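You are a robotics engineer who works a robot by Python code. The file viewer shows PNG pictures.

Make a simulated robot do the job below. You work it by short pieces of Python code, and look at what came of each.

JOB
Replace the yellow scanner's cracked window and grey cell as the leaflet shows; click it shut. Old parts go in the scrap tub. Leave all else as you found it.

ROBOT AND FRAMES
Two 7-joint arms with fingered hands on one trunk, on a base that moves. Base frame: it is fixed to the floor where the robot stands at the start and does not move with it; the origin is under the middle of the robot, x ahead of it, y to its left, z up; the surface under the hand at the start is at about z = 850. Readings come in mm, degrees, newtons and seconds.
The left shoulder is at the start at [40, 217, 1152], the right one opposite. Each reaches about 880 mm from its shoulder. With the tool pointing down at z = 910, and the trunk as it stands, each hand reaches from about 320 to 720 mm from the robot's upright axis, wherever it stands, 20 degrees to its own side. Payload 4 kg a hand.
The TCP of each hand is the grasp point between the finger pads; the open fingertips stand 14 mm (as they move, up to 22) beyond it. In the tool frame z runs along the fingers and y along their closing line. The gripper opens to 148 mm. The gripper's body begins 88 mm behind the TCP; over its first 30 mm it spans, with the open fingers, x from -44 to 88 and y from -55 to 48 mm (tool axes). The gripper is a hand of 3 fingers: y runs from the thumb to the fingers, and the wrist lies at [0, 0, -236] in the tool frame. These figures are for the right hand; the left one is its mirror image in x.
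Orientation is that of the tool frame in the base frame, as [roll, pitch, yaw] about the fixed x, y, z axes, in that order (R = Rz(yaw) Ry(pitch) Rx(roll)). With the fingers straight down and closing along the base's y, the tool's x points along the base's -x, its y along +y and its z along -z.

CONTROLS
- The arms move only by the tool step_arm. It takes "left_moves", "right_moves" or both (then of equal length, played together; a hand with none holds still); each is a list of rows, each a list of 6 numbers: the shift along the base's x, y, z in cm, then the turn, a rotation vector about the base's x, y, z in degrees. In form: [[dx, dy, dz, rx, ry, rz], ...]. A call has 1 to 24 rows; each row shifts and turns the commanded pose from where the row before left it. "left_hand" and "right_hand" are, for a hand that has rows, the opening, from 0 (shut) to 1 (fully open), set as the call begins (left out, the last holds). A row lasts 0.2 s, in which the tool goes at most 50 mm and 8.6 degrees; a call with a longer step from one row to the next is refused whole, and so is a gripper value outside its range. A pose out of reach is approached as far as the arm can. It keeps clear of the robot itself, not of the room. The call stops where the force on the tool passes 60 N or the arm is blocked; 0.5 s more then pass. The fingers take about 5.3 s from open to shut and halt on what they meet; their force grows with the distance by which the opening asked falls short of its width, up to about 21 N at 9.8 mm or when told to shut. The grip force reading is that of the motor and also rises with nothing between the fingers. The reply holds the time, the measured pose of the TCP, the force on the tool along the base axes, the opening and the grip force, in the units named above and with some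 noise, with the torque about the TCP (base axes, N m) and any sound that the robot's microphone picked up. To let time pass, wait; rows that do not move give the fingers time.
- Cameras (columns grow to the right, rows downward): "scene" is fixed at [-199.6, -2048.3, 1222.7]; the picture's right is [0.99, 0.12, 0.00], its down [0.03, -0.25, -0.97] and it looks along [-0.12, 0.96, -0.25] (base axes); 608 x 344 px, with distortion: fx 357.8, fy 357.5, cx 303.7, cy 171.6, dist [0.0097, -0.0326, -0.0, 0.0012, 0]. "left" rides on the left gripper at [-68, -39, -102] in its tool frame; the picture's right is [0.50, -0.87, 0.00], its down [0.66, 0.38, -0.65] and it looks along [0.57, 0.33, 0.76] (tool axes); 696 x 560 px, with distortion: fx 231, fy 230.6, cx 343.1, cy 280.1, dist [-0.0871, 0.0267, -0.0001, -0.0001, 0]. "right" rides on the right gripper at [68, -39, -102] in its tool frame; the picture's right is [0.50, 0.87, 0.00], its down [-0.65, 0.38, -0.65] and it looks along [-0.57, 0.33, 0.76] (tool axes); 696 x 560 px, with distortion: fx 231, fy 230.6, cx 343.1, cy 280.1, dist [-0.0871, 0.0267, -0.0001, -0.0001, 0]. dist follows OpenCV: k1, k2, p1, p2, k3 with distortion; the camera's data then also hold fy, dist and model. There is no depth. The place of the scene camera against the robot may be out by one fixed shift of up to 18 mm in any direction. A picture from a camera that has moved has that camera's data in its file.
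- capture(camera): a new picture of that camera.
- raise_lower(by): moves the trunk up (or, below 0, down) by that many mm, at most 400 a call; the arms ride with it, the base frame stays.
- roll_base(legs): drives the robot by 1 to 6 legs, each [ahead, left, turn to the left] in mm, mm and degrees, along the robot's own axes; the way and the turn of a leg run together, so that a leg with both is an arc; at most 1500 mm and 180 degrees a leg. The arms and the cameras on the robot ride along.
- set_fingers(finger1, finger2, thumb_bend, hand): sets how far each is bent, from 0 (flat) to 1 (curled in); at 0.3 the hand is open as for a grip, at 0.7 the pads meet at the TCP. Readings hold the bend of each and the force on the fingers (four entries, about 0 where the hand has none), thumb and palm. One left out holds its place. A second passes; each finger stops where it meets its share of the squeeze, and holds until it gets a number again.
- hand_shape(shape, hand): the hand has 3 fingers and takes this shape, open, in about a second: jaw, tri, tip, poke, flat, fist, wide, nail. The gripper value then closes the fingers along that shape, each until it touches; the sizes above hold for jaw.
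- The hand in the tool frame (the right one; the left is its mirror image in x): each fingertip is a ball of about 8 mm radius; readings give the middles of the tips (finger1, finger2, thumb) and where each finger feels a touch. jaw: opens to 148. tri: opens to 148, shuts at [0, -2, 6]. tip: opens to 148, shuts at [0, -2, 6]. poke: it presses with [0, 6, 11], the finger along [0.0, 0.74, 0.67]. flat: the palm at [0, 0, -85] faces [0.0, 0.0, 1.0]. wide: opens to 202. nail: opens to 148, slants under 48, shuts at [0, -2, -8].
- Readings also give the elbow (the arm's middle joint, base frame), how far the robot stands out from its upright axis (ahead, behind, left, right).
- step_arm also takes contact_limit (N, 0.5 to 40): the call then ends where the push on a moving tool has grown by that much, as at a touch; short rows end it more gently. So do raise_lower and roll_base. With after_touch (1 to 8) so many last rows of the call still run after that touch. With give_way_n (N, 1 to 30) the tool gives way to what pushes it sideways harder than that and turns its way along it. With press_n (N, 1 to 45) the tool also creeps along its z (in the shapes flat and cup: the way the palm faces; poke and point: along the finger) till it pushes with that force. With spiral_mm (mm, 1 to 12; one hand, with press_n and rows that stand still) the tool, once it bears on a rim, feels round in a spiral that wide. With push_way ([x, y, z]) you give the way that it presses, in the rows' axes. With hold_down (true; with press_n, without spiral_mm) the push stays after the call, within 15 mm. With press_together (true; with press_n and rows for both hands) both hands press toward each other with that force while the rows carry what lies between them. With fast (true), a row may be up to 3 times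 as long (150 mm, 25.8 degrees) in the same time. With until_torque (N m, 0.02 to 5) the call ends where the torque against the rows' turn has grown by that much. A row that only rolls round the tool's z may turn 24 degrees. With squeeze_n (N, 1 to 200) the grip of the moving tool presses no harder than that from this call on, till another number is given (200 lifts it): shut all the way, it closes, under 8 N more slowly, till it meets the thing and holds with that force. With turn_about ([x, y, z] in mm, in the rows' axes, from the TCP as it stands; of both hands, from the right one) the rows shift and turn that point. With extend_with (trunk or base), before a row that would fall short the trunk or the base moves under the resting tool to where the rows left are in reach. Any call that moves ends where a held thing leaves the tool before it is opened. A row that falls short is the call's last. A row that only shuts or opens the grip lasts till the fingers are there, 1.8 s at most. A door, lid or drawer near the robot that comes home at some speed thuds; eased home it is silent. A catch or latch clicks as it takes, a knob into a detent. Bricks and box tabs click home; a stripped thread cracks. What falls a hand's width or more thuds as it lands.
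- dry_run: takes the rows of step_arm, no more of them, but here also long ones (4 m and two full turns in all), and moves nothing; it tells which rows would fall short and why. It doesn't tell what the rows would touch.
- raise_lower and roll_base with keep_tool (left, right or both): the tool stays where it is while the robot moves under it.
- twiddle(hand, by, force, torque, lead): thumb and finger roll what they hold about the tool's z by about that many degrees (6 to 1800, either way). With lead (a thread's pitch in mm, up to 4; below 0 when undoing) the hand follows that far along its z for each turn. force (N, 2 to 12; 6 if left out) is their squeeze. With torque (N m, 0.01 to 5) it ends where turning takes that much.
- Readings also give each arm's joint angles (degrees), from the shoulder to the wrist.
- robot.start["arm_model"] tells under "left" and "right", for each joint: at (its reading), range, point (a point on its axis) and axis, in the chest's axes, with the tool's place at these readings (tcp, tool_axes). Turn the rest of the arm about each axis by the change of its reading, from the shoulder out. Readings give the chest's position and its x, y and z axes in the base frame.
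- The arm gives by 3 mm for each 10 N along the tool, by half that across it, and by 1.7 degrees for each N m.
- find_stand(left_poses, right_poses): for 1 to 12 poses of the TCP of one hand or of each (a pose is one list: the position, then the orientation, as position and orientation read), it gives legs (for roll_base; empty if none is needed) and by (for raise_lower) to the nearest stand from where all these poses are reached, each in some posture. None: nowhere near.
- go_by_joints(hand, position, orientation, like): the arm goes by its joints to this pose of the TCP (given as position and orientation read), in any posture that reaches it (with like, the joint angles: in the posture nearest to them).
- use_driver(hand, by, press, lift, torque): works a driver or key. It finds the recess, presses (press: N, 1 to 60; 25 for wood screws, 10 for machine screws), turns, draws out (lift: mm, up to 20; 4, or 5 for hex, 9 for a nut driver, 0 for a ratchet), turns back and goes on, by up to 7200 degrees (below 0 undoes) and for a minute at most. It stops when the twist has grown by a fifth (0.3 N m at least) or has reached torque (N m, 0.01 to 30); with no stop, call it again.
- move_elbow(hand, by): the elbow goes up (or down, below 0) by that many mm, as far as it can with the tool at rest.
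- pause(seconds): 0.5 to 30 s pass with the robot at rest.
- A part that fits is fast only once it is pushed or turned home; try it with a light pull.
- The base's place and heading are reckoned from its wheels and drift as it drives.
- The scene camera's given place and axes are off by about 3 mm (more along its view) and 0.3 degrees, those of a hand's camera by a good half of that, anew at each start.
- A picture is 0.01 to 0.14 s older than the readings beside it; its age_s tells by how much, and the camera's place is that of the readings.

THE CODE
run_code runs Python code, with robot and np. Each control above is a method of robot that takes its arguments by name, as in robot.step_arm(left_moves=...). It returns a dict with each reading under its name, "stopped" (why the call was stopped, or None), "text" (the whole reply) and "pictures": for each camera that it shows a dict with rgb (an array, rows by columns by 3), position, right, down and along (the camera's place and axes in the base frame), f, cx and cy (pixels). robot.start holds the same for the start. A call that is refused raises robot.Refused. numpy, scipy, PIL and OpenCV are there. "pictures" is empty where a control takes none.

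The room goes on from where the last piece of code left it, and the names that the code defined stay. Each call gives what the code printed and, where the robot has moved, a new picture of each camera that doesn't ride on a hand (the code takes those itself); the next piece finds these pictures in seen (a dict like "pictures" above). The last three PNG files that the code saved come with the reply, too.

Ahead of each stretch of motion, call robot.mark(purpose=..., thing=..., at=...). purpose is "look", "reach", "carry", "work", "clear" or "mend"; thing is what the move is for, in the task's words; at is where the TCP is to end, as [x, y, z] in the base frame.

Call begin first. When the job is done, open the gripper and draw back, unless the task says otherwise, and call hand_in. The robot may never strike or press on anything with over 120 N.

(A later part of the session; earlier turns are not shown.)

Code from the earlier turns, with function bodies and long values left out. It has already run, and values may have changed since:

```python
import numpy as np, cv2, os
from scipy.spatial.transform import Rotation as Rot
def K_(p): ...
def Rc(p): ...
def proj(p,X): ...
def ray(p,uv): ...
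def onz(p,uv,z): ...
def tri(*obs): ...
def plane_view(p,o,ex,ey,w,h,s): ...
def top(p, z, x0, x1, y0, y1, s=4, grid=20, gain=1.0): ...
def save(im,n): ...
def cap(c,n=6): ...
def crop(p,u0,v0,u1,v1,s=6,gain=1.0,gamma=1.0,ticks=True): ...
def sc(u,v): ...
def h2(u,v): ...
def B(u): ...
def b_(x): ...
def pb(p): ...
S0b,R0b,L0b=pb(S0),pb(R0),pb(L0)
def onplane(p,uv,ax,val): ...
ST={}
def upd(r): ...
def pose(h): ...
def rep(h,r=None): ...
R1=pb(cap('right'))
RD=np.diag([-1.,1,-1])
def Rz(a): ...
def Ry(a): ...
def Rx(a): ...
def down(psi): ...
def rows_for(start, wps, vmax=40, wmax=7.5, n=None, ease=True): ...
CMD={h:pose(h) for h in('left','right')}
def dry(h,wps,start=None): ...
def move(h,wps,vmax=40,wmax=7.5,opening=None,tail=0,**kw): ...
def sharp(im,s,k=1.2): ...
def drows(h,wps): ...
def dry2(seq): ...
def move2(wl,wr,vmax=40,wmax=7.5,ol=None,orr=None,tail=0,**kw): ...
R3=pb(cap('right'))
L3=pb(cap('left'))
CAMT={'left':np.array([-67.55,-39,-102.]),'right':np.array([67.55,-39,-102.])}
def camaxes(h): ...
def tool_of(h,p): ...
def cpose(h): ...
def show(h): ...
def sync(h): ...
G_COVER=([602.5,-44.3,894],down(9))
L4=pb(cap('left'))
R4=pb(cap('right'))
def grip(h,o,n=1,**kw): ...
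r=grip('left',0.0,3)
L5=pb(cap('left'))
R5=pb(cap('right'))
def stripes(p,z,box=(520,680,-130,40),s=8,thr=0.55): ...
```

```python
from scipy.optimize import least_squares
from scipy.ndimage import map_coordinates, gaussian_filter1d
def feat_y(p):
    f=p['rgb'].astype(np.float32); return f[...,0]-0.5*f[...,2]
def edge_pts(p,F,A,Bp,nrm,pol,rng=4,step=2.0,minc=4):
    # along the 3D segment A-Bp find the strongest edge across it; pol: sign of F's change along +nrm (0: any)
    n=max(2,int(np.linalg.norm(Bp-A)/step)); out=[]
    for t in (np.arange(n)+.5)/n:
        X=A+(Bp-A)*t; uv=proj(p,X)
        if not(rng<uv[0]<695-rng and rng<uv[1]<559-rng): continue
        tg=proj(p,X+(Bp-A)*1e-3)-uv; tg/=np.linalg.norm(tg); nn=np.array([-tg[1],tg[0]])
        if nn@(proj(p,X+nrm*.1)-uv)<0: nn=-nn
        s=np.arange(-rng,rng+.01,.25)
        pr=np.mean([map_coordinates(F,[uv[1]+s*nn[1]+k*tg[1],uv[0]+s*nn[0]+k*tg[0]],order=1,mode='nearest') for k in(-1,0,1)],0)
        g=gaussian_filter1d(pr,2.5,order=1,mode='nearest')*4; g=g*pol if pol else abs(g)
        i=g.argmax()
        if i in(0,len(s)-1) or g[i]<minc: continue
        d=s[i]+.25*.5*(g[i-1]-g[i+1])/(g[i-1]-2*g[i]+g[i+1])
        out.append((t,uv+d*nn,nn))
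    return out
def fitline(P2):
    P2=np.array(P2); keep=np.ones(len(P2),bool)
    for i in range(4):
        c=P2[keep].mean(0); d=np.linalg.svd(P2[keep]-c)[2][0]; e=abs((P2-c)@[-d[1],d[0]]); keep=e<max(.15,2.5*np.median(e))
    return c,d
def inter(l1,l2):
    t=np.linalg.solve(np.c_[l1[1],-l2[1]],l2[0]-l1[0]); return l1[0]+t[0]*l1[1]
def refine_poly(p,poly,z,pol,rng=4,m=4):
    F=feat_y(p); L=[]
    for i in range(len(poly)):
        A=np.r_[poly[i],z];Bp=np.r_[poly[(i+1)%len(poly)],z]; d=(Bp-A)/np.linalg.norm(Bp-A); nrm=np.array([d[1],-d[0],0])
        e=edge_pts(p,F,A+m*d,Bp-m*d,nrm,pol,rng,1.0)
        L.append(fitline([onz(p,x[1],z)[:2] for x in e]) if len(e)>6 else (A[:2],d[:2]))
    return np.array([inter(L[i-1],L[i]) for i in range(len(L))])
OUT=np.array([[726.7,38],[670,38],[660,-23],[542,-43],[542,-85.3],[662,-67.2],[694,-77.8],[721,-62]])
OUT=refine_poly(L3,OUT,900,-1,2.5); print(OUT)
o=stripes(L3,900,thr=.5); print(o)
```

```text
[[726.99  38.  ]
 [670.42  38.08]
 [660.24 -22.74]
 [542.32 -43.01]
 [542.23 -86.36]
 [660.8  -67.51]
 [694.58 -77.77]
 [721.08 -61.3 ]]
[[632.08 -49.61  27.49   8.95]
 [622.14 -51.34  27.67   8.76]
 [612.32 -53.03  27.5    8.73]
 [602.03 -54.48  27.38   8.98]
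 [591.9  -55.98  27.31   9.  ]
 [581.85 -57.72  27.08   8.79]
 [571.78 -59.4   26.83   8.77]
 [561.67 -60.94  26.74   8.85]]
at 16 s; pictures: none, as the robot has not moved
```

```python
def poly_segs(poly,z,pol,m=4,skip=()):
    S=[]
    for i in range(len(poly)):
        if i in skip: continue
        A=np.r_[poly[i],z];Bp=np.r_[poly[(i+1)%len(poly)],z]; d=(Bp-A)/np.linalg.norm(Bp-A)
        S.append((A+m*d,Bp-m*d,np.array([d[1],-d[0],0]),pol))
    return S
hd=np.array([np.cos(np.radians(9.1)),np.sin(np.radians(9.1))]); hn=np.array([-hd[1],hd[0]])
sc0=o[:,:2].mean(0)
COVER=poly_segs(OUT,900,-1,skip=(4,5,6))
for k in range(8):
    c=sc0+hd*(k-3.5)*10.2
    COVER+=poly_segs([c+2*hd+14*hn,c-2*hd+14*hn,c-2*hd-14*hn,c+2*hd-14*hn],900,1,m=.8)
C0=np.array([640,-35,900.])
def T_(x,X,c=C0): return (np.asarray(X,float)-c)@Rot.from_euler('xyz',x[3:],degrees=True).as_matrix().T+c+x[:3]
def fit(views,segs,x0,free=range(6),rngs=(5,3,2),c=C0,feat=feat_y,step=2.0,minc=4,verbose=True):
    x=np.array(x0,float); free=list(free)
    if isinstance(views,dict): views=[views]; segs=[segs]
    for rng in rngs:
        obs=[]
        for p,sg in zip(views,segs):
            F=feat(p); X=[];U=[];N=[]
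            for A,Bp,n,pol in sg:
                for t,uv,nn in edge_pts(p,F,T_(x,A,c),T_(x,Bp,c),T_(x,A+n,c)-T_(x,A,c),pol,rng,step,minc):
                    X.append(A+(Bp-A)*t);U.append(uv);N.append(nn)
            obs.append((p,np.array(X),np.array(U),np.array(N)))
        def res(y):
            z=x.copy(); z[free]=y
            return np.concatenate([((proj(p,T_(z,X,c))-U)*N).sum(1) for p,X,U,N in obs])
        s=least_squares(res,x[free],loss='cauchy',f_scale=.4); x[free]=s.x
    if verbose: print('fit',x,'n',len(s.fun),'med',round(np.median(abs(s.fun)),2))
    return x
def overlay(p,segs,x=np.zeros(6),box=(0,0,696,560),s=2,c=C0,gain=1.3,col=(0,255,255),im=None,gamma=1):
    if im is None: im=crop(p,*box,s,gain,gamma)
    for sg in segs:
        X=T_(x,np.linspace(sg[0],sg[1],8),c); uv=(proj(p,X)-box[:2]+.5)*s-.5
        if abs(uv).max()<1e4: cv2.polylines(im,[np.round(uv*8).astype(np.int32)],False,col,1,cv2.LINE_AA,3)
    return im
x3=fit(L3,COVER,np.zeros(6),rngs=(2,2));x4=fit(L4,COVER,[-1.5,.7,0,0,0,0],rngs=(3,2,2))
src=np.array([[726,37],[671,37],[660.2,-22.7],[543,-44],[720,-61],[632.1,-49.6],[561.7,-60.9]]);dst=np.array([[677.5,73],[621,54.5],[634,-15],[528.5,-79],[706,-32],[618,-52],[553.5,-88]])
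uv=proj(L5,np.c_[dst,[900]*7])
x5=least_squares(lambda x:(proj(L5,T_(x,np.c_[src,[900]*7]))-uv).ravel(),[0,0,0,0,0,20.]).x; print(x5)
x5=fit(L5,COVER,x5,rngs=(3,2,2))
save(overlay(L5,COVER,x5),'a.png')
sides=poly_segs(OUT,900,0,0)+poly_segs(OUT,873,0,0)[3:7]+poly_segs(OUT,862,0,0)[3:7]
xr=fit(R3,COVER,[0,1,0,0,0,0],free=(0,1,5),rngs=(2,2))
save(np.hstack([overlay(R4,sides,xr,(360,240,510,390),6),overlay(R5,sides,x5-x4+xr,(360,240,510,390),6)])[::-1,::-1].copy(),'b.png')
save(crop(R5,380,245,510,385,9,1.8)[::-1,::-1].copy(),'c.png')
```

```text
fit [ 0.    0.02  0.   -0.02  0.   -0.01] n 393 med 0.05
fit [-1.47  0.32  0.38  0.    0.09  0.03] n 356 med 0.09
[-18.31  -1.11   3.69   4.16   0.66  20.48]
fit [-18.52  -1.53   3.4    4.43   0.48  20.27] n 401 med 0.11
fit [0.22 1.2  0.   0.   0.   0.25] n 344 med 0.09
at 16 s; pictures: a.png, b.png, c.png
```

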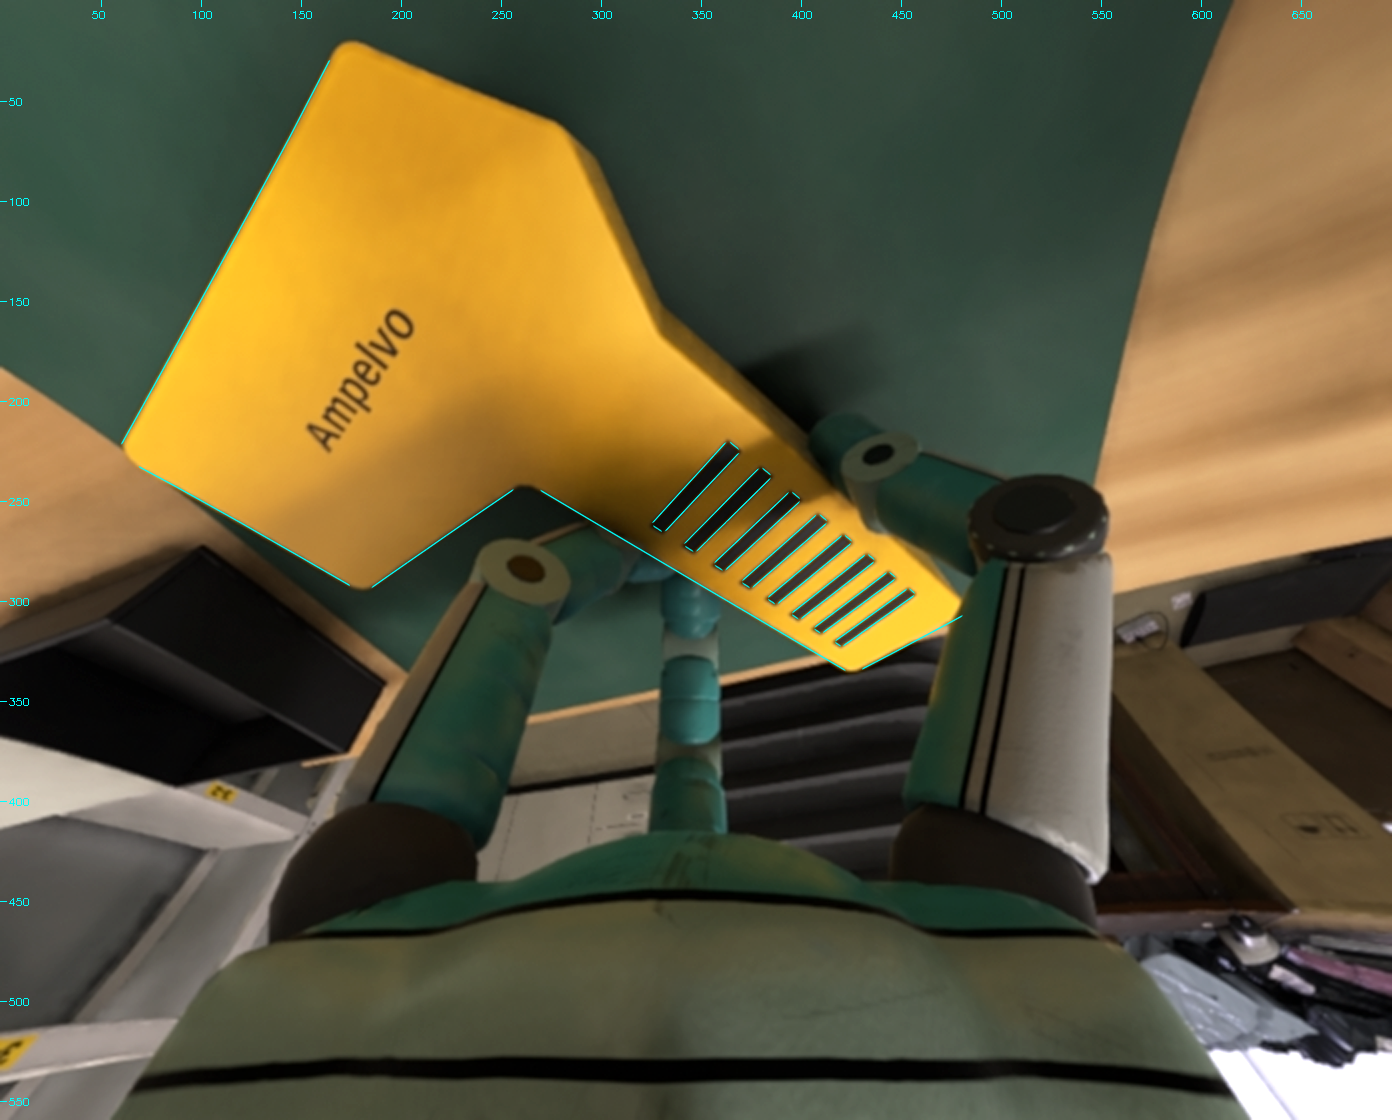

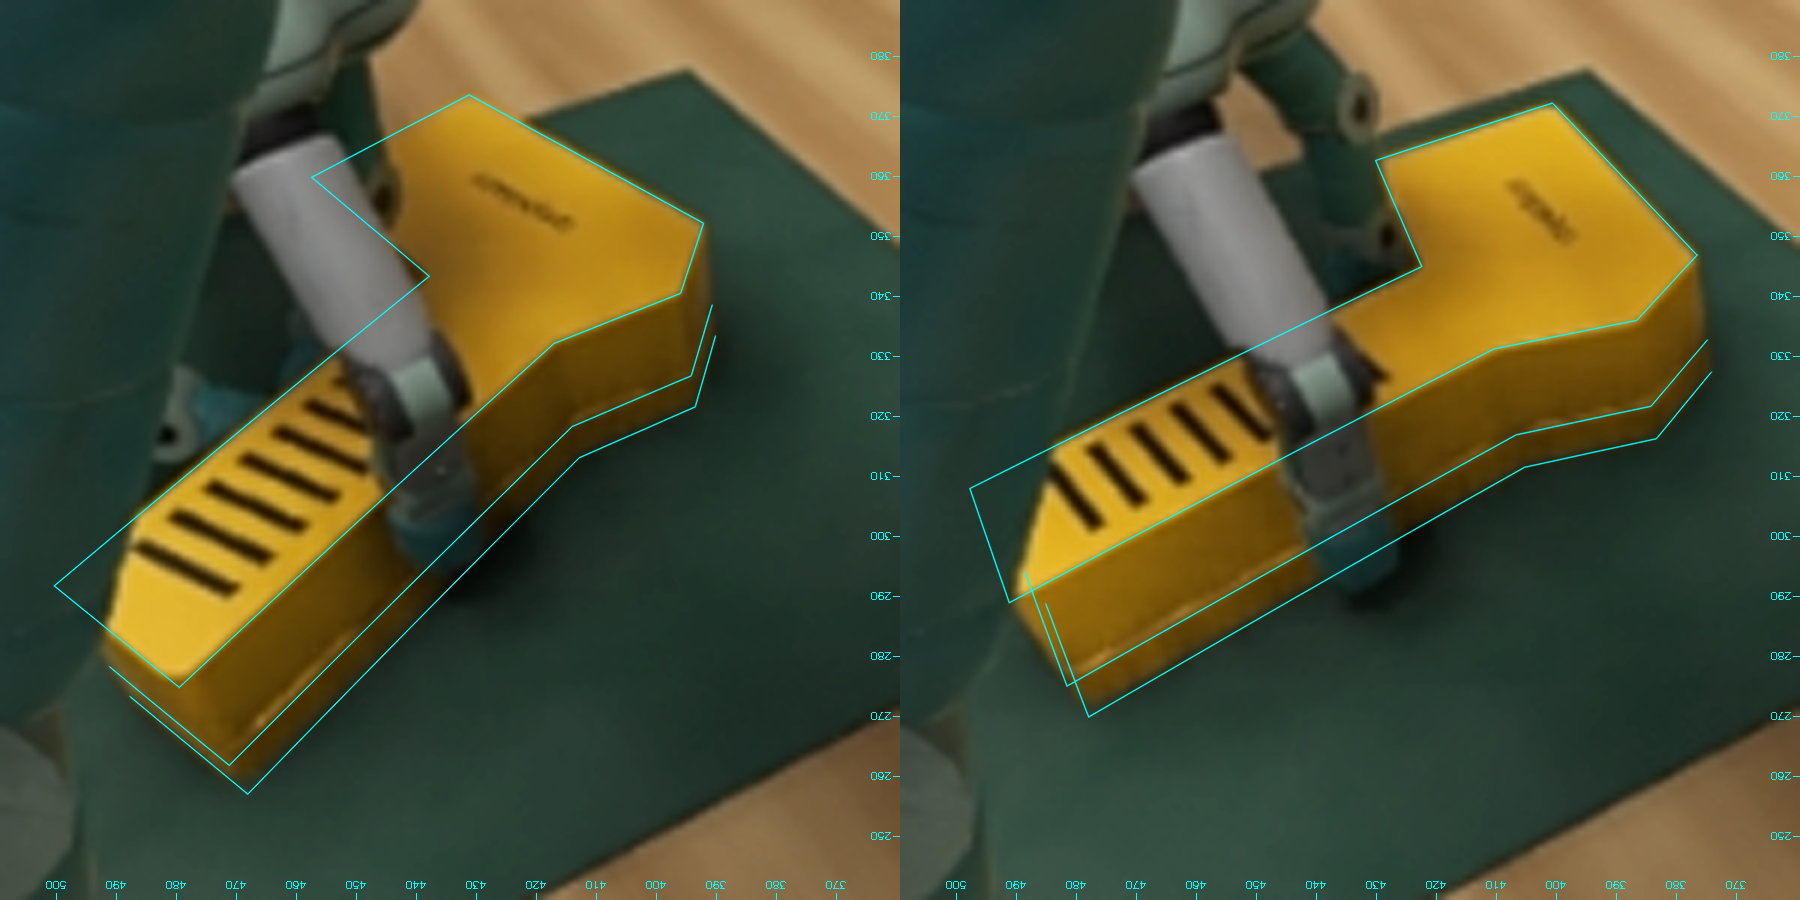

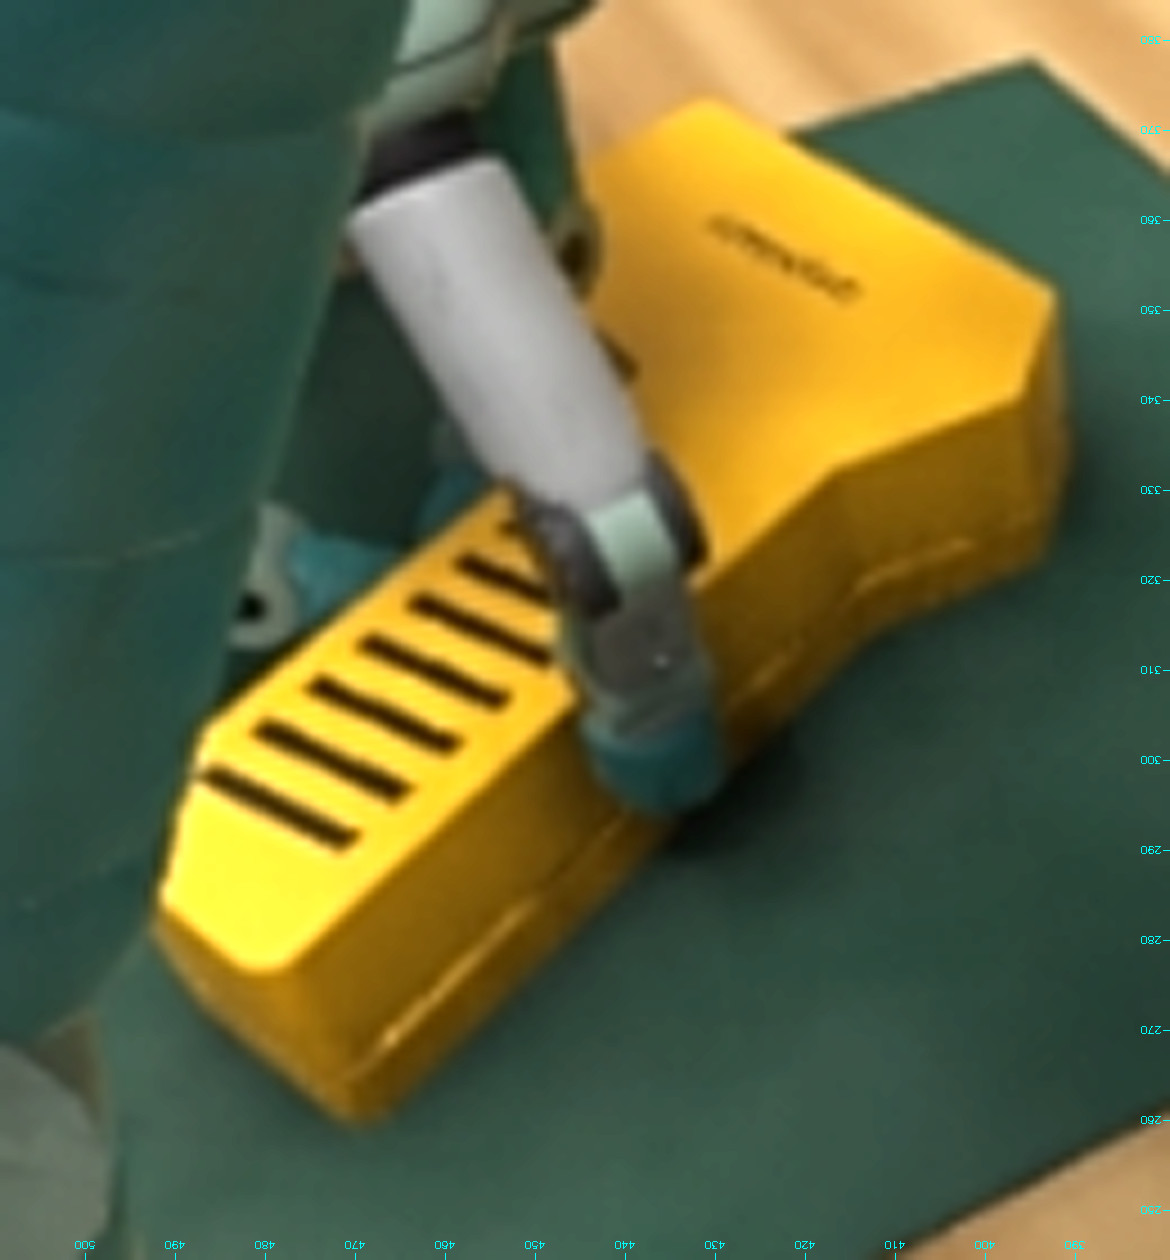

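```python
robot.mark(purpose='mend',thing="yellow scanner's cover",at=B(G_COVER[0]).tolist())
r=grip('left',0.60,2)
L6=pb(cap('left'));R6=pb(cap('right'))
save(crop(L6,0,0,696,560,2),'a.png');save(crop(R6,360,245,510,390,7,1.6)[::-1,::-1].copy(),'b.png')
save(top(L6,900,500,760,-130,90,3.6,20),'c.png')
```

```text
left t 18.4 pos [603.24 -44.52 893.2 ] rpy [ 179.5    0.1 -171. ] F [-0.09 -0.29 -1.2 ] T [-0.02, -0.0, -0.02] w 89.9 gf 0.1 ff [0.0, 0.1, 0.1, 0.0, 0.0, 0.1] stop None
   tips [[-46.1, 26.0, 6.4], [45.4, 26.1, 7.1], [-0.1, -53.3, 6.0]] bend [0.46, 0.46, 0.46] q [82.9, 10.9, -83.3, 88.4, -136.9, 117.3, -43.4]
   extra {'left_mean force': [-0.05, -0.22, -0.17], 'right_mean force': [-0.03, 0.1, -0.06], "left joints allow a turn about the tool's z of": [140.0, -230.0]}
at 18 s; pictures: scene, a.png, b.png, c.png
```

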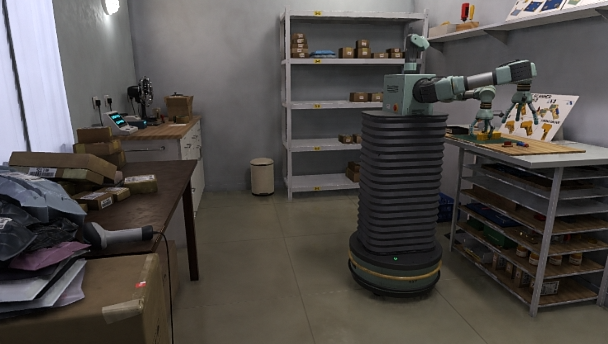

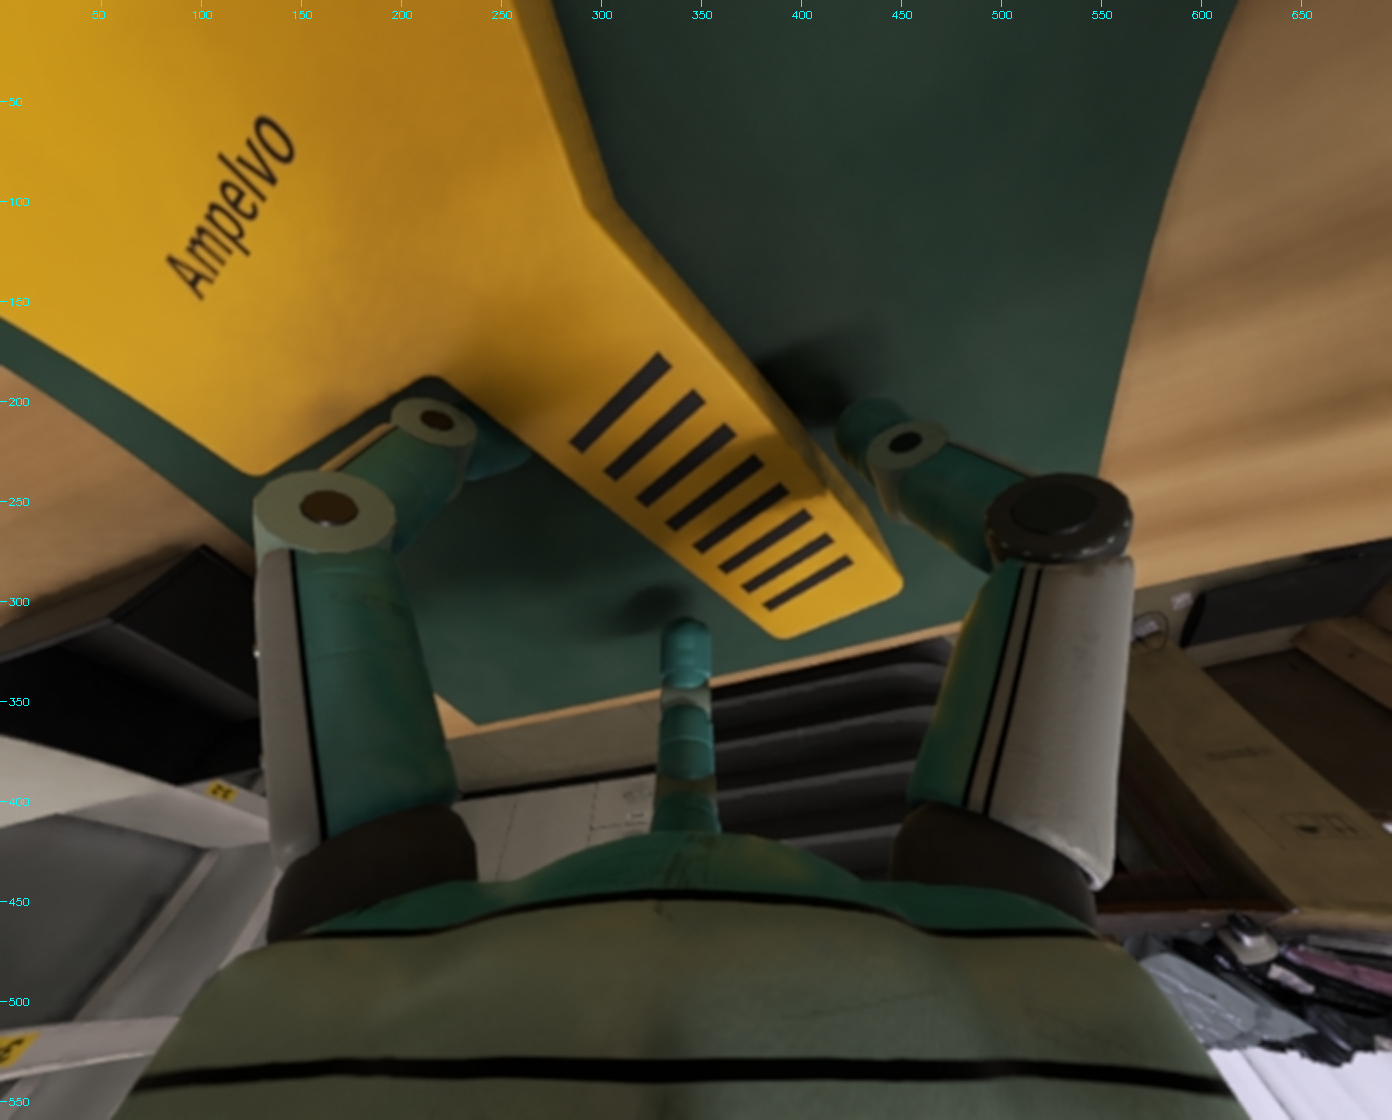

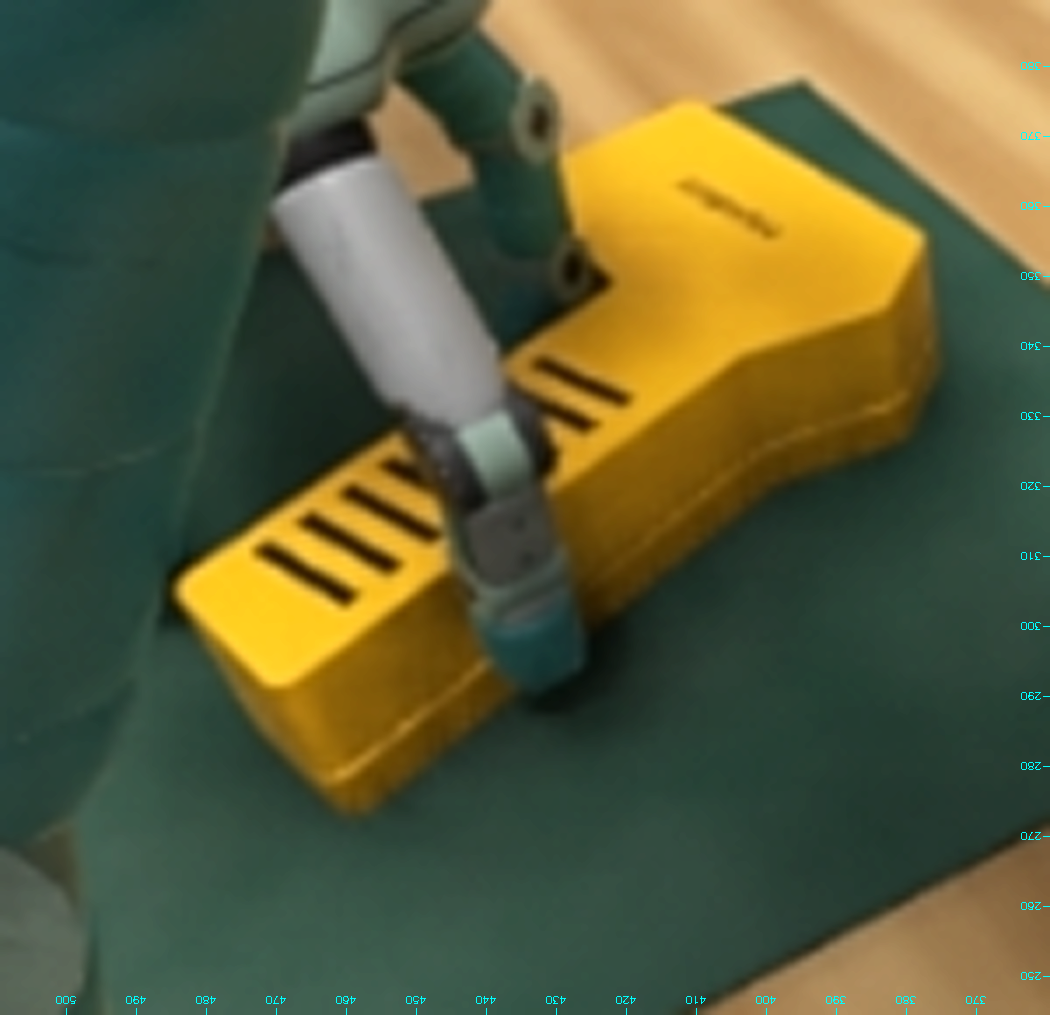

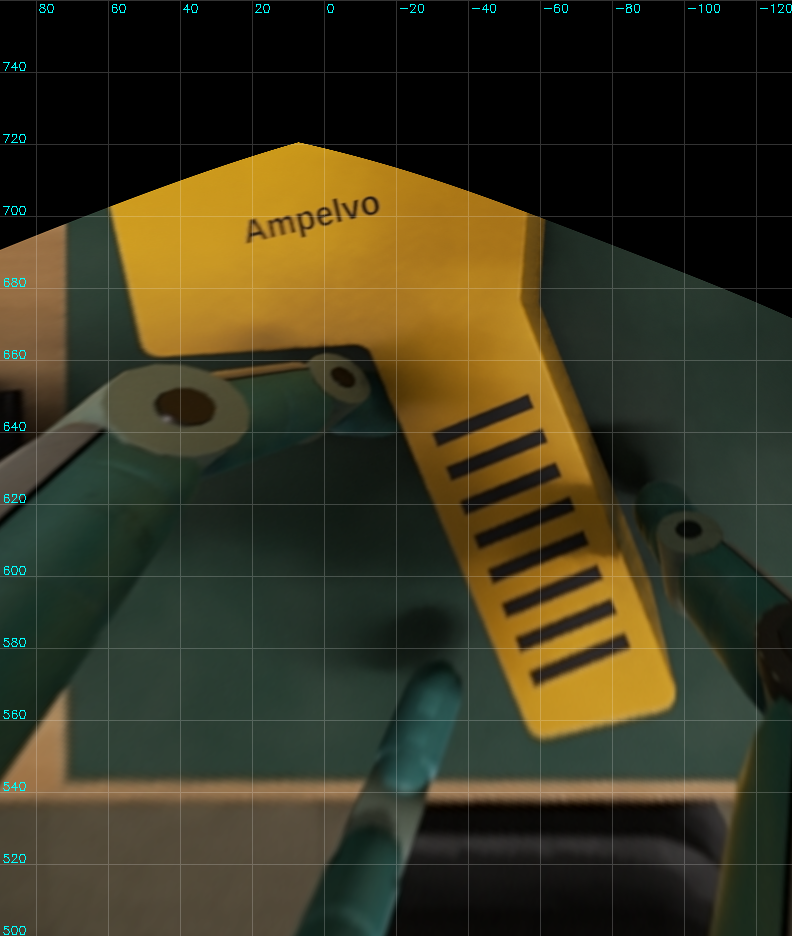

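```python
def init_pose(p,src,dst,z=900,free=(0,1,5)):
    src=np.c_[np.array(src,float),[z]*len(src)];dst=np.c_[np.array(dst,float),[z]*len(dst)]
    def mk(y):
        x=np.zeros(6);x[list(free)]=y;return x
    return mk(least_squares(lambda y:(T_(mk(y),src)-dst).ravel(),np.zeros(len(free))).x)
x6=init_pose(L6,[[670.4,38],[632.1,-49.6],[561.7,-60.9]],[[661,50],[643.3,-44],[577,-71]])
x6=fit(L6,COVER,x6,rngs=(4,2,2))
# three-point grip in the scanner's own frame
def off_line(i,d=7.0):
    A,Bp=OUT[i],OUT[(i+1)%8]; t=(Bp-A)/np.linalg.norm(Bp-A); return A+d*np.array([t[1],-t[0]]),t
pb_=inter(off_line(1),off_line(2)); pc_=inter(off_line(4),off_line(5)); print(pb_,pc_)
dv=lambda a:np.array([np.cos(np.radians(a)),np.sin(np.radians(a))])
for a in (0,5,10,15):
    c=inter((pb_,dv(a+120)),(pc_,dv(a+240))); pa=inter((c,dv(a)),off_line(7))
    print(a,c,pa,[round(np.linalg.norm(q-c),1) for q in(pa,pb_,pc_)])
W=T_(x6,[698,31,895]);print(W)
dry2([(([602,-45,960],down(9)),None),(([540,450,1010],down(9)),None),(None,(W+[0,0,55],down(13))),(None,(W,down(13))),(None,(W+[0,0,55],down(13))),(None,([596,195,950],Rx(15)@down(13))),(None,([596,200,890],Rx(15)@down(13)))])
```

```text
fit [ 7.74  6.72  0.24 -0.01  0.04 13.1 ] n 357 med 0.09
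[654.15 -16.69] [660.31 -74.67]
0 [673.97 -51.01] [728.71 -51.01] [np.float64(54.7), np.float64(39.6), np.float64(27.3)]
5 [674.08 -45.15] [729.34 -40.31] [np.float64(55.5), np.float64(34.7), np.float64(32.6)]
10 [673.17 -39.35] [730.   -29.33] [np.float64(57.7), np.float64(29.6), np.float64(37.6)]
15 [671.26 -33.8 ] [730.68 -17.88] [np.float64(61.5), np.float64(24.2), np.float64(42.3)]
[689.27  49.15 895.18]
every row is in reach
left fingertips at the last pose, as now bent (base frame): [[415.0, 633.0, 1004.0], [333.0, 593.0, 1003.0], [408.0, 542.0, 1003.0]]
right fingertips at the last pose, as now bent (base frame): [[430.0, 368.0, 890.0], [553.0, 439.0, 899.0], [552.0, 301.0, 864.0]]
at 18 s; pictures: scene
```

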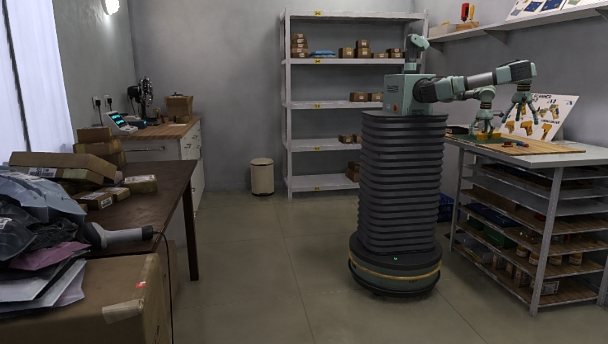

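```python
a=7
c=inter((pb_,dv(a+120)),(pc_,dv(a+240))); GC=np.r_[c,893.5]
G=T_(x6*[1,1,1,0,0,1],GC); PS=a-30+x6[5]; print(G,PS)
sync('left'); p0=CMD['left'][0]
robot.mark(purpose='mend',thing="yellow scanner's cover",at=B(G).tolist())
r=move('left',[(p0+[-3,3,14],down(9)),(p0+[0,3,36],down(7)),(G+[-14,0,40],down(PS+2)),(G+[0,0,30],down(PS))],vmax=16,opening=0.76)
show('left')
L7=pb(cap('left'))
x7=fit(L7,COVER,x6,rngs=(5,3,2))
P_,R_=tool_of('left',L7); print('want',T_(x7,GC),'is',P_)
save(overlay(L7,COVER,x7),'a.png')
```

```text
[682.47 -28.21 893.74] -9.900435560329885
left t 20.9 pos [686.02 -26.53 925.3 ] rpy [-179.9    0.1  170.2] F [-0.1   0.03  0.1 ] T [-0.02, 0.05, -0.01] w 110.4 gf 0.0 ff [0.0, 0.0, 0.0, 0.0, 0.0, 0.0] stop None
   tips [[-54.4, 32.2, 6.7], [54.7, 31.8, 6.7], [0.5, -63.6, 5.8]] bend [0.4, 0.4, 0.41] q [90.3, 7.7, -88.0, 66.5, -127.4, 111.9, -77.2]
   extra {"left joints allow a turn about the tool's z of": [100.0, -260.0]}
left cam-derived [684.14, -26.49, 924.87] lean/yaw [-10.0, -0.1, -0.03] cmd [682.47 -28.21 923.74]
fit [ 8.84  6.11  0.32 -0.52 -0.55 12.62] n 405 med 0.1
want [683.64 -29.16 894.22] is [684.14 -26.49 924.87]
at 21 s; pictures: scene, a.png
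```

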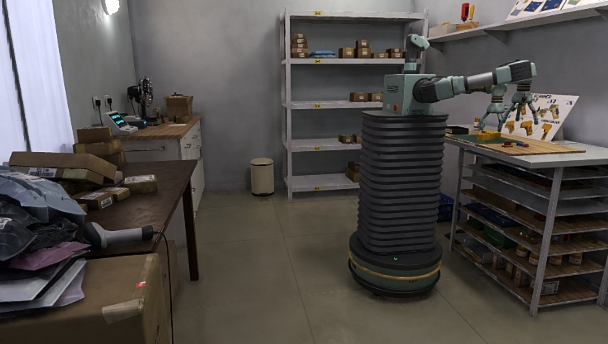

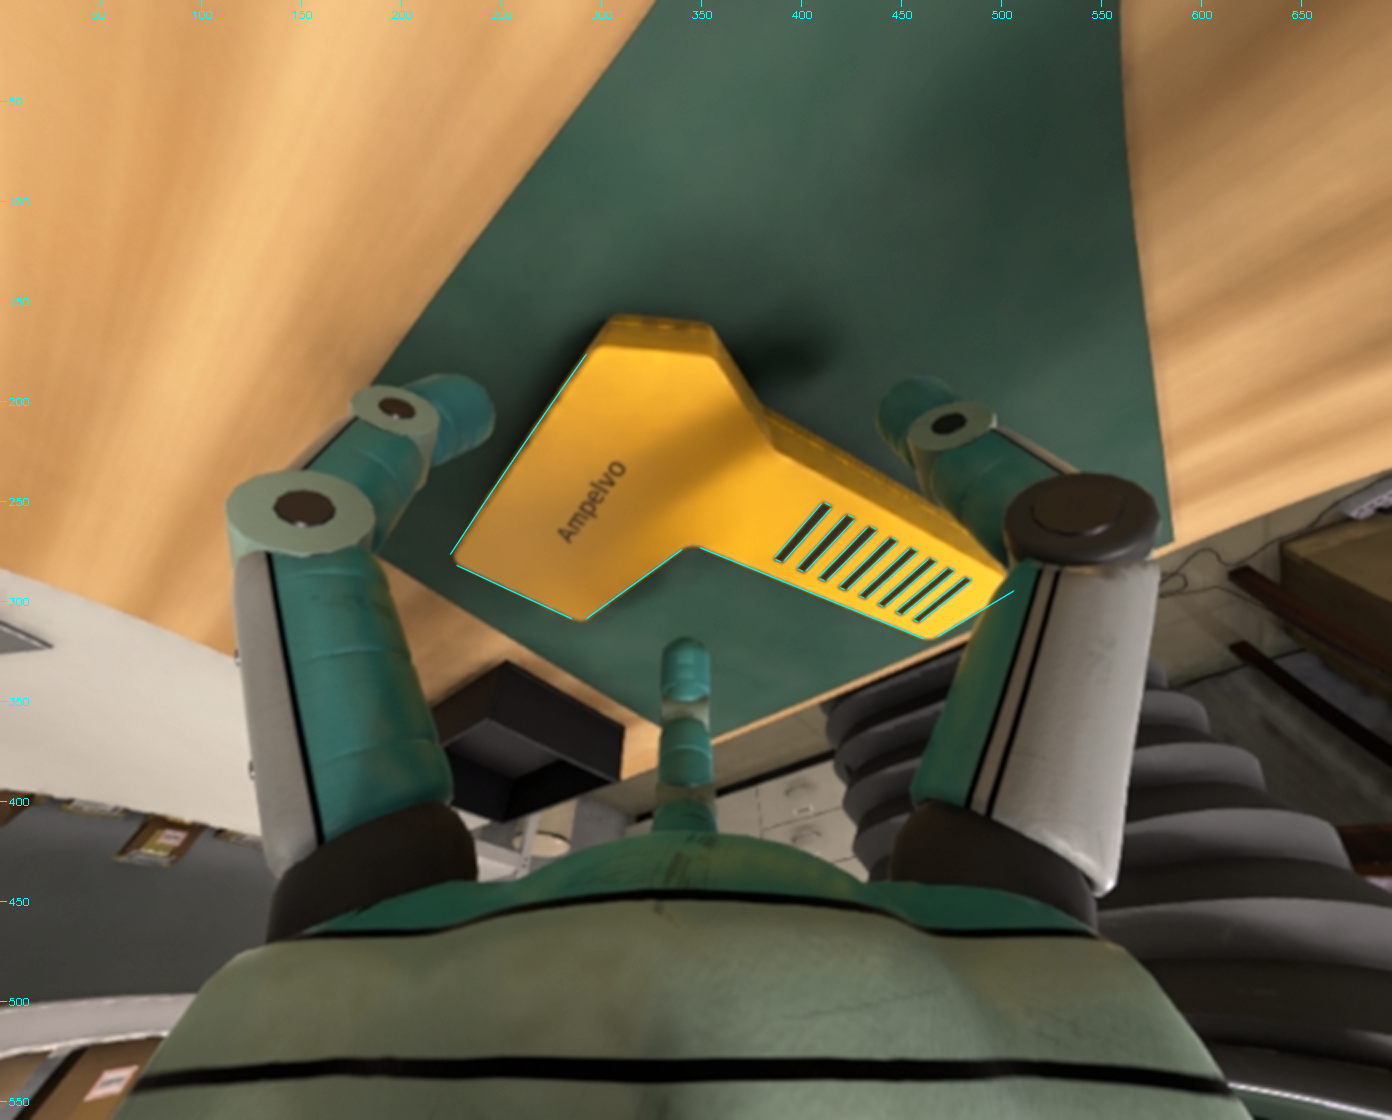

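```python
def rel(h,d,rot=None): return (CMD[h][0]+np.array(d,float),(np.eye(3) if rot is None else rot)@CMD[h][1])
def bend(r): return float(0.3+(82-r)/185)
def fingers(h,r1,r2,rt):
    kw={k:bend(v) for k,v in(('finger1',r1),('finger2',r2),('thumb_bend',rt)) if v is not None}
    r=upd(robot.set_fingers(hand=h,**kw)); rep(h,r); return r
def draw_tips(im,p,h,tips,box=(0,0,696,560),s=2,rad=8):
    P_,R_=tool_of(h,p)
    for t in tips:
        X=P_+R_@np.array(t); d=X-p['position']; d/=np.linalg.norm(d); e1=np.cross(d,[0,0,1.]);e1/=np.linalg.norm(e1);e2=np.cross(d,e1)
        a=np.linspace(0,2*np.pi,40)[:,None]; uv=(proj(p,X+rad*(np.cos(a)*e1+np.sin(a)*e2))-box[:2]+.5)*s-.5
        cv2.polylines(im,[np.round(uv*8).astype(np.int32)],False,(255,0,255),1,cv2.LINE_AA,3)
    return im
r=move('left',[rel('left',[-.8,-2.2,-30.5])],vmax=15,contact_limit=5)
L8=pb(cap('left'))
x8=fit(L8,COVER,x7,rngs=(5,3,2))
P_,R_=tool_of('left',L8); print('want',T_(x8,GC),'is',P_)
for q in (inter((c,dv(a)),off_line(7)),pb_,pc_):
    t=R_.T@(T_(x8,np.r_[q,887.5])-P_); print(t,np.hypot(*t[:2]),np.degrees(np.arctan2(t[1],t[0])))
if not r['stopped']:
    r=fingers('left',59.5,37,38.5)
L9=pb(cap('left')); x9=fit(L9,COVER,x8,rngs=(5,3,2))
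save(draw_tips(overlay(L9,COVER,x9,(150,140,550,400),4),L9,'left',ST['left_fingertips'],(150,140,550,400),4),'a.png')
R9=pb(cap('right'));save(crop(R9,350,255,500,400,7,1.6)[::-1,::-1].copy(),'b.png')
```

```text
left t 22.6 pos [683.04 -31.48 895.4 ] rpy [180.    0.2 170.2] F [ 0.01 -0.32 -1.2 ] T [-0.02, -0.01, -0.01] w 110.4 gf 0.1 ff [0.0, 0.0, 0.1, 0.1, 0.0, 0.0] stop None
   tips [[-54.4, 32.2, 6.7], [54.7, 31.8, 6.7], [0.5, -63.6, 5.8]] bend [0.4, 0.4, 0.41] q [86.6, 7.3, -87.1, 66.7, -130.1, 110.3, -76.0]
   extra {"left joints allow a turn about the tool's z of": [100.0, -260.0]}
fit [ 9.23  5.79  1.5  -0.28 -0.24 12.73] n 372 med 0.1
want [683.99 -29.4  895.18] is [683.15 -30.64 895.16]
[-49.41  29.21   5.96] 57.399864946425794 149.40659518775018
[27.63 17.84  6.1 ] 32.88246124959369 32.84741707520187
[ -0.46 -33.27   5.88] 33.27070173191453 -90.7924525800147
left t 23.7 pos [683.04 -31.48 895.4 ] rpy [180.    0.2 170.2] F [-0.17 -0.89  0.2 ] T [0.0, 0.0, -0.02] w 71.8 gf 0.0 ff [0.1, 0.1, 0.0, 0.1, 0.0, 0.0] stop None
   tips [[-52.0, 29.6, 5.9], [33.1, 18.6, 5.9], [0.2, -38.7, 6.1]] bend [0.42, 0.54, 0.53] q [86.6, 7.3, -87.1, 66.7, -130.1, 110.3, -76.0]
   extra {'left_mean force': [0.3, 0.04, -0.09], 'right_mean force': [-0.13, -0.1, 0.03]}
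fit [ 9.12  5.76  1.52 -0.24 -0.22 12.7 ] n 331 med 0.09
at 24 s; pictures: scene, a.png, b.png
```

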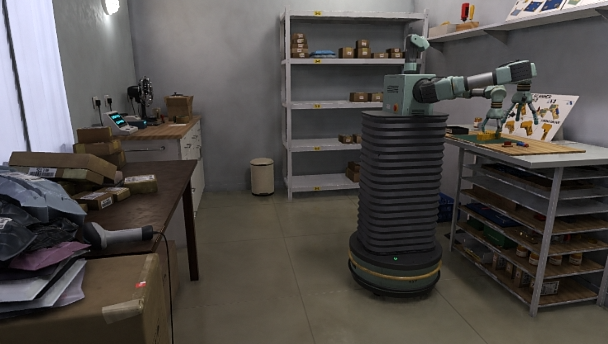

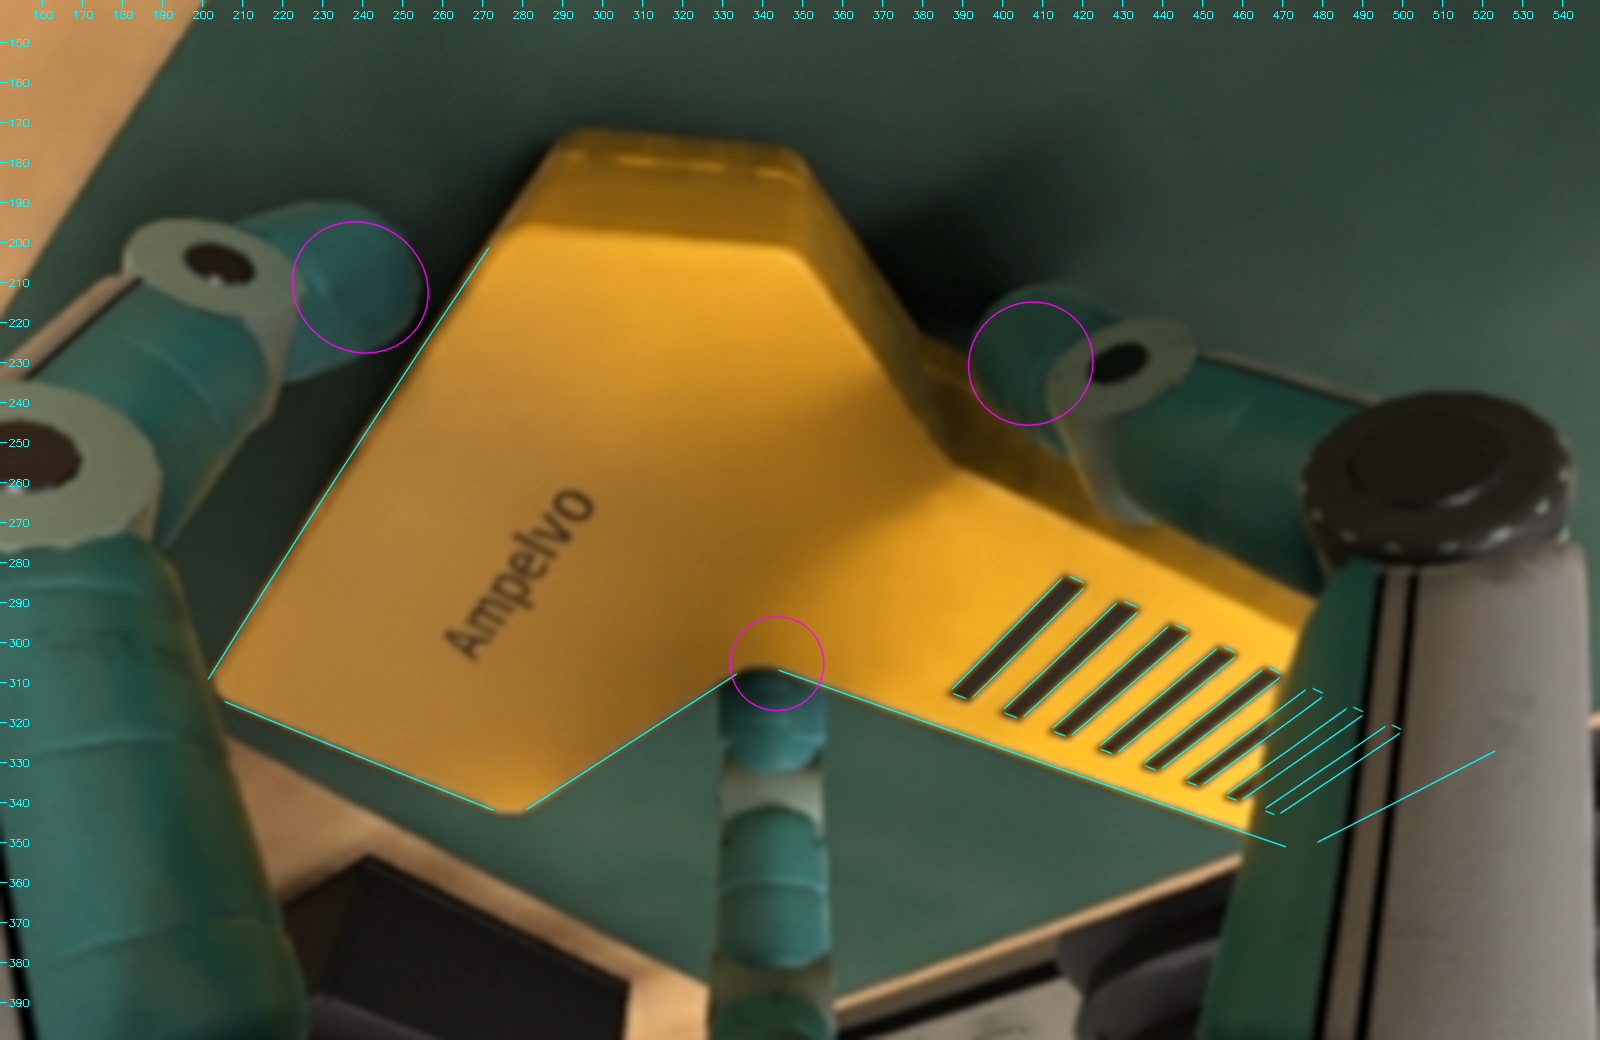

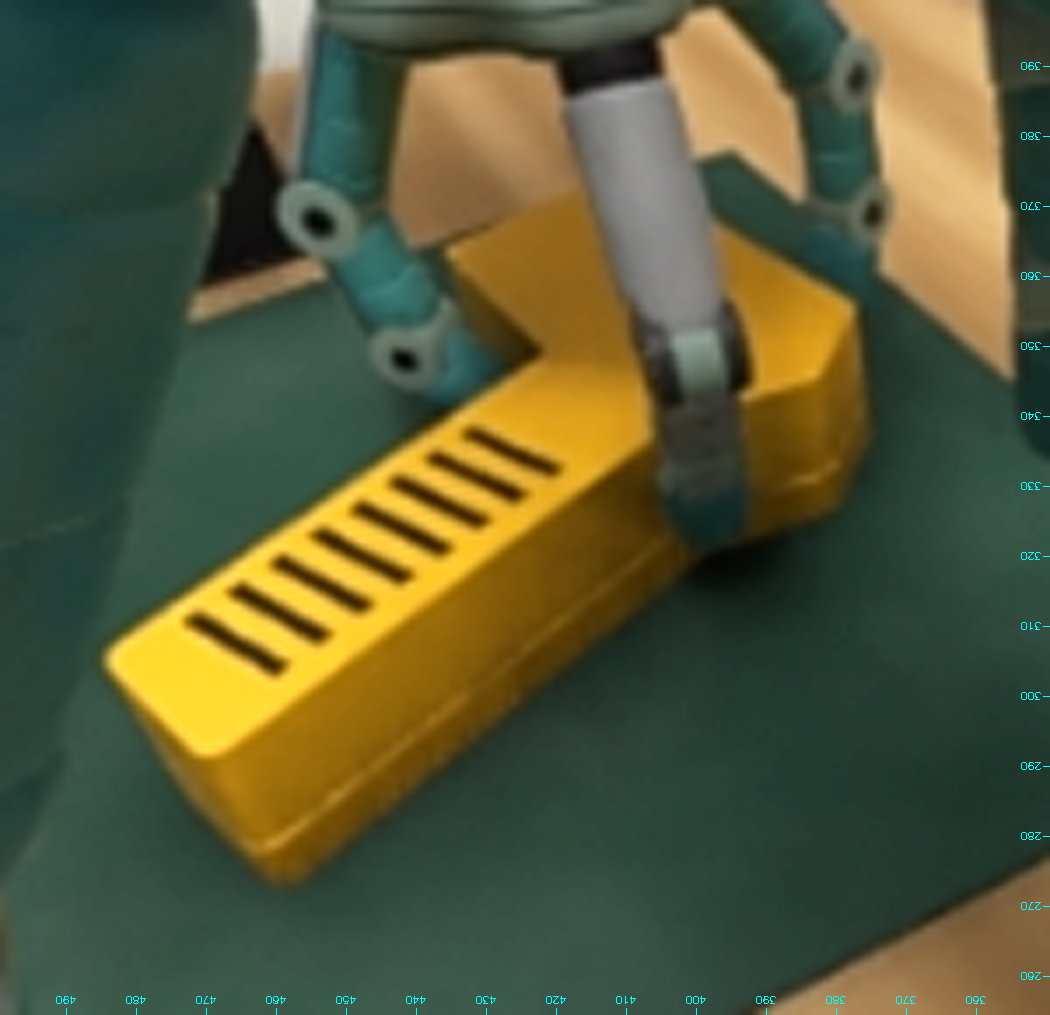

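```python
r=fingers('left',51.5,27,27.5)
L10=pb(cap('left')); x10=fit(L10,COVER,x9,rngs=(5,3,2))
save(draw_tips(overlay(L10,COVER,x10,(150,140,550,400),4),L10,'left',ST['left_fingertips'],(150,140,550,400),4),'a.png')
R10=pb(cap('right'));save(crop(R10,350,255,500,400,7,1.6)[::-1,::-1].copy(),'b.png')
```

```text
left t 24.8 pos [683.01 -31.57 895.6 ] rpy [179.9   0.1 170.1] F [ 0.13 -0.25  0.4 ] T [0.07, 0.04, 0.01] w 59.5 gf 14.5 ff [7.4, 10.1, 0.0, 0.1, 11.5, 0.0] stop None
   tips [[-47.3, 28.1, 6.1], [27.7, 16.6, 7.5], [-0.4, -29.5, 6.0]] bend [0.45, 0.56, 0.59] q [86.6, 7.2, -87.2, 66.4, -130.1, 110.4, -76.1]
   extra {'left_mean force': [-0.1, -0.34, 0.69], 'left_touch': [[-42.0, 26.8, 7.0], [25.2, 12.8, 6.4], [2.6, -25.6, 6.0]], 'right_mean force': [-0.22, -0.16, -0.38]}
fit [ 8.34  7.75  1.83 -0.21 -0.12 12.95] n 305 med 0.1
at 25 s; pictures: scene, a.png, b.png
```

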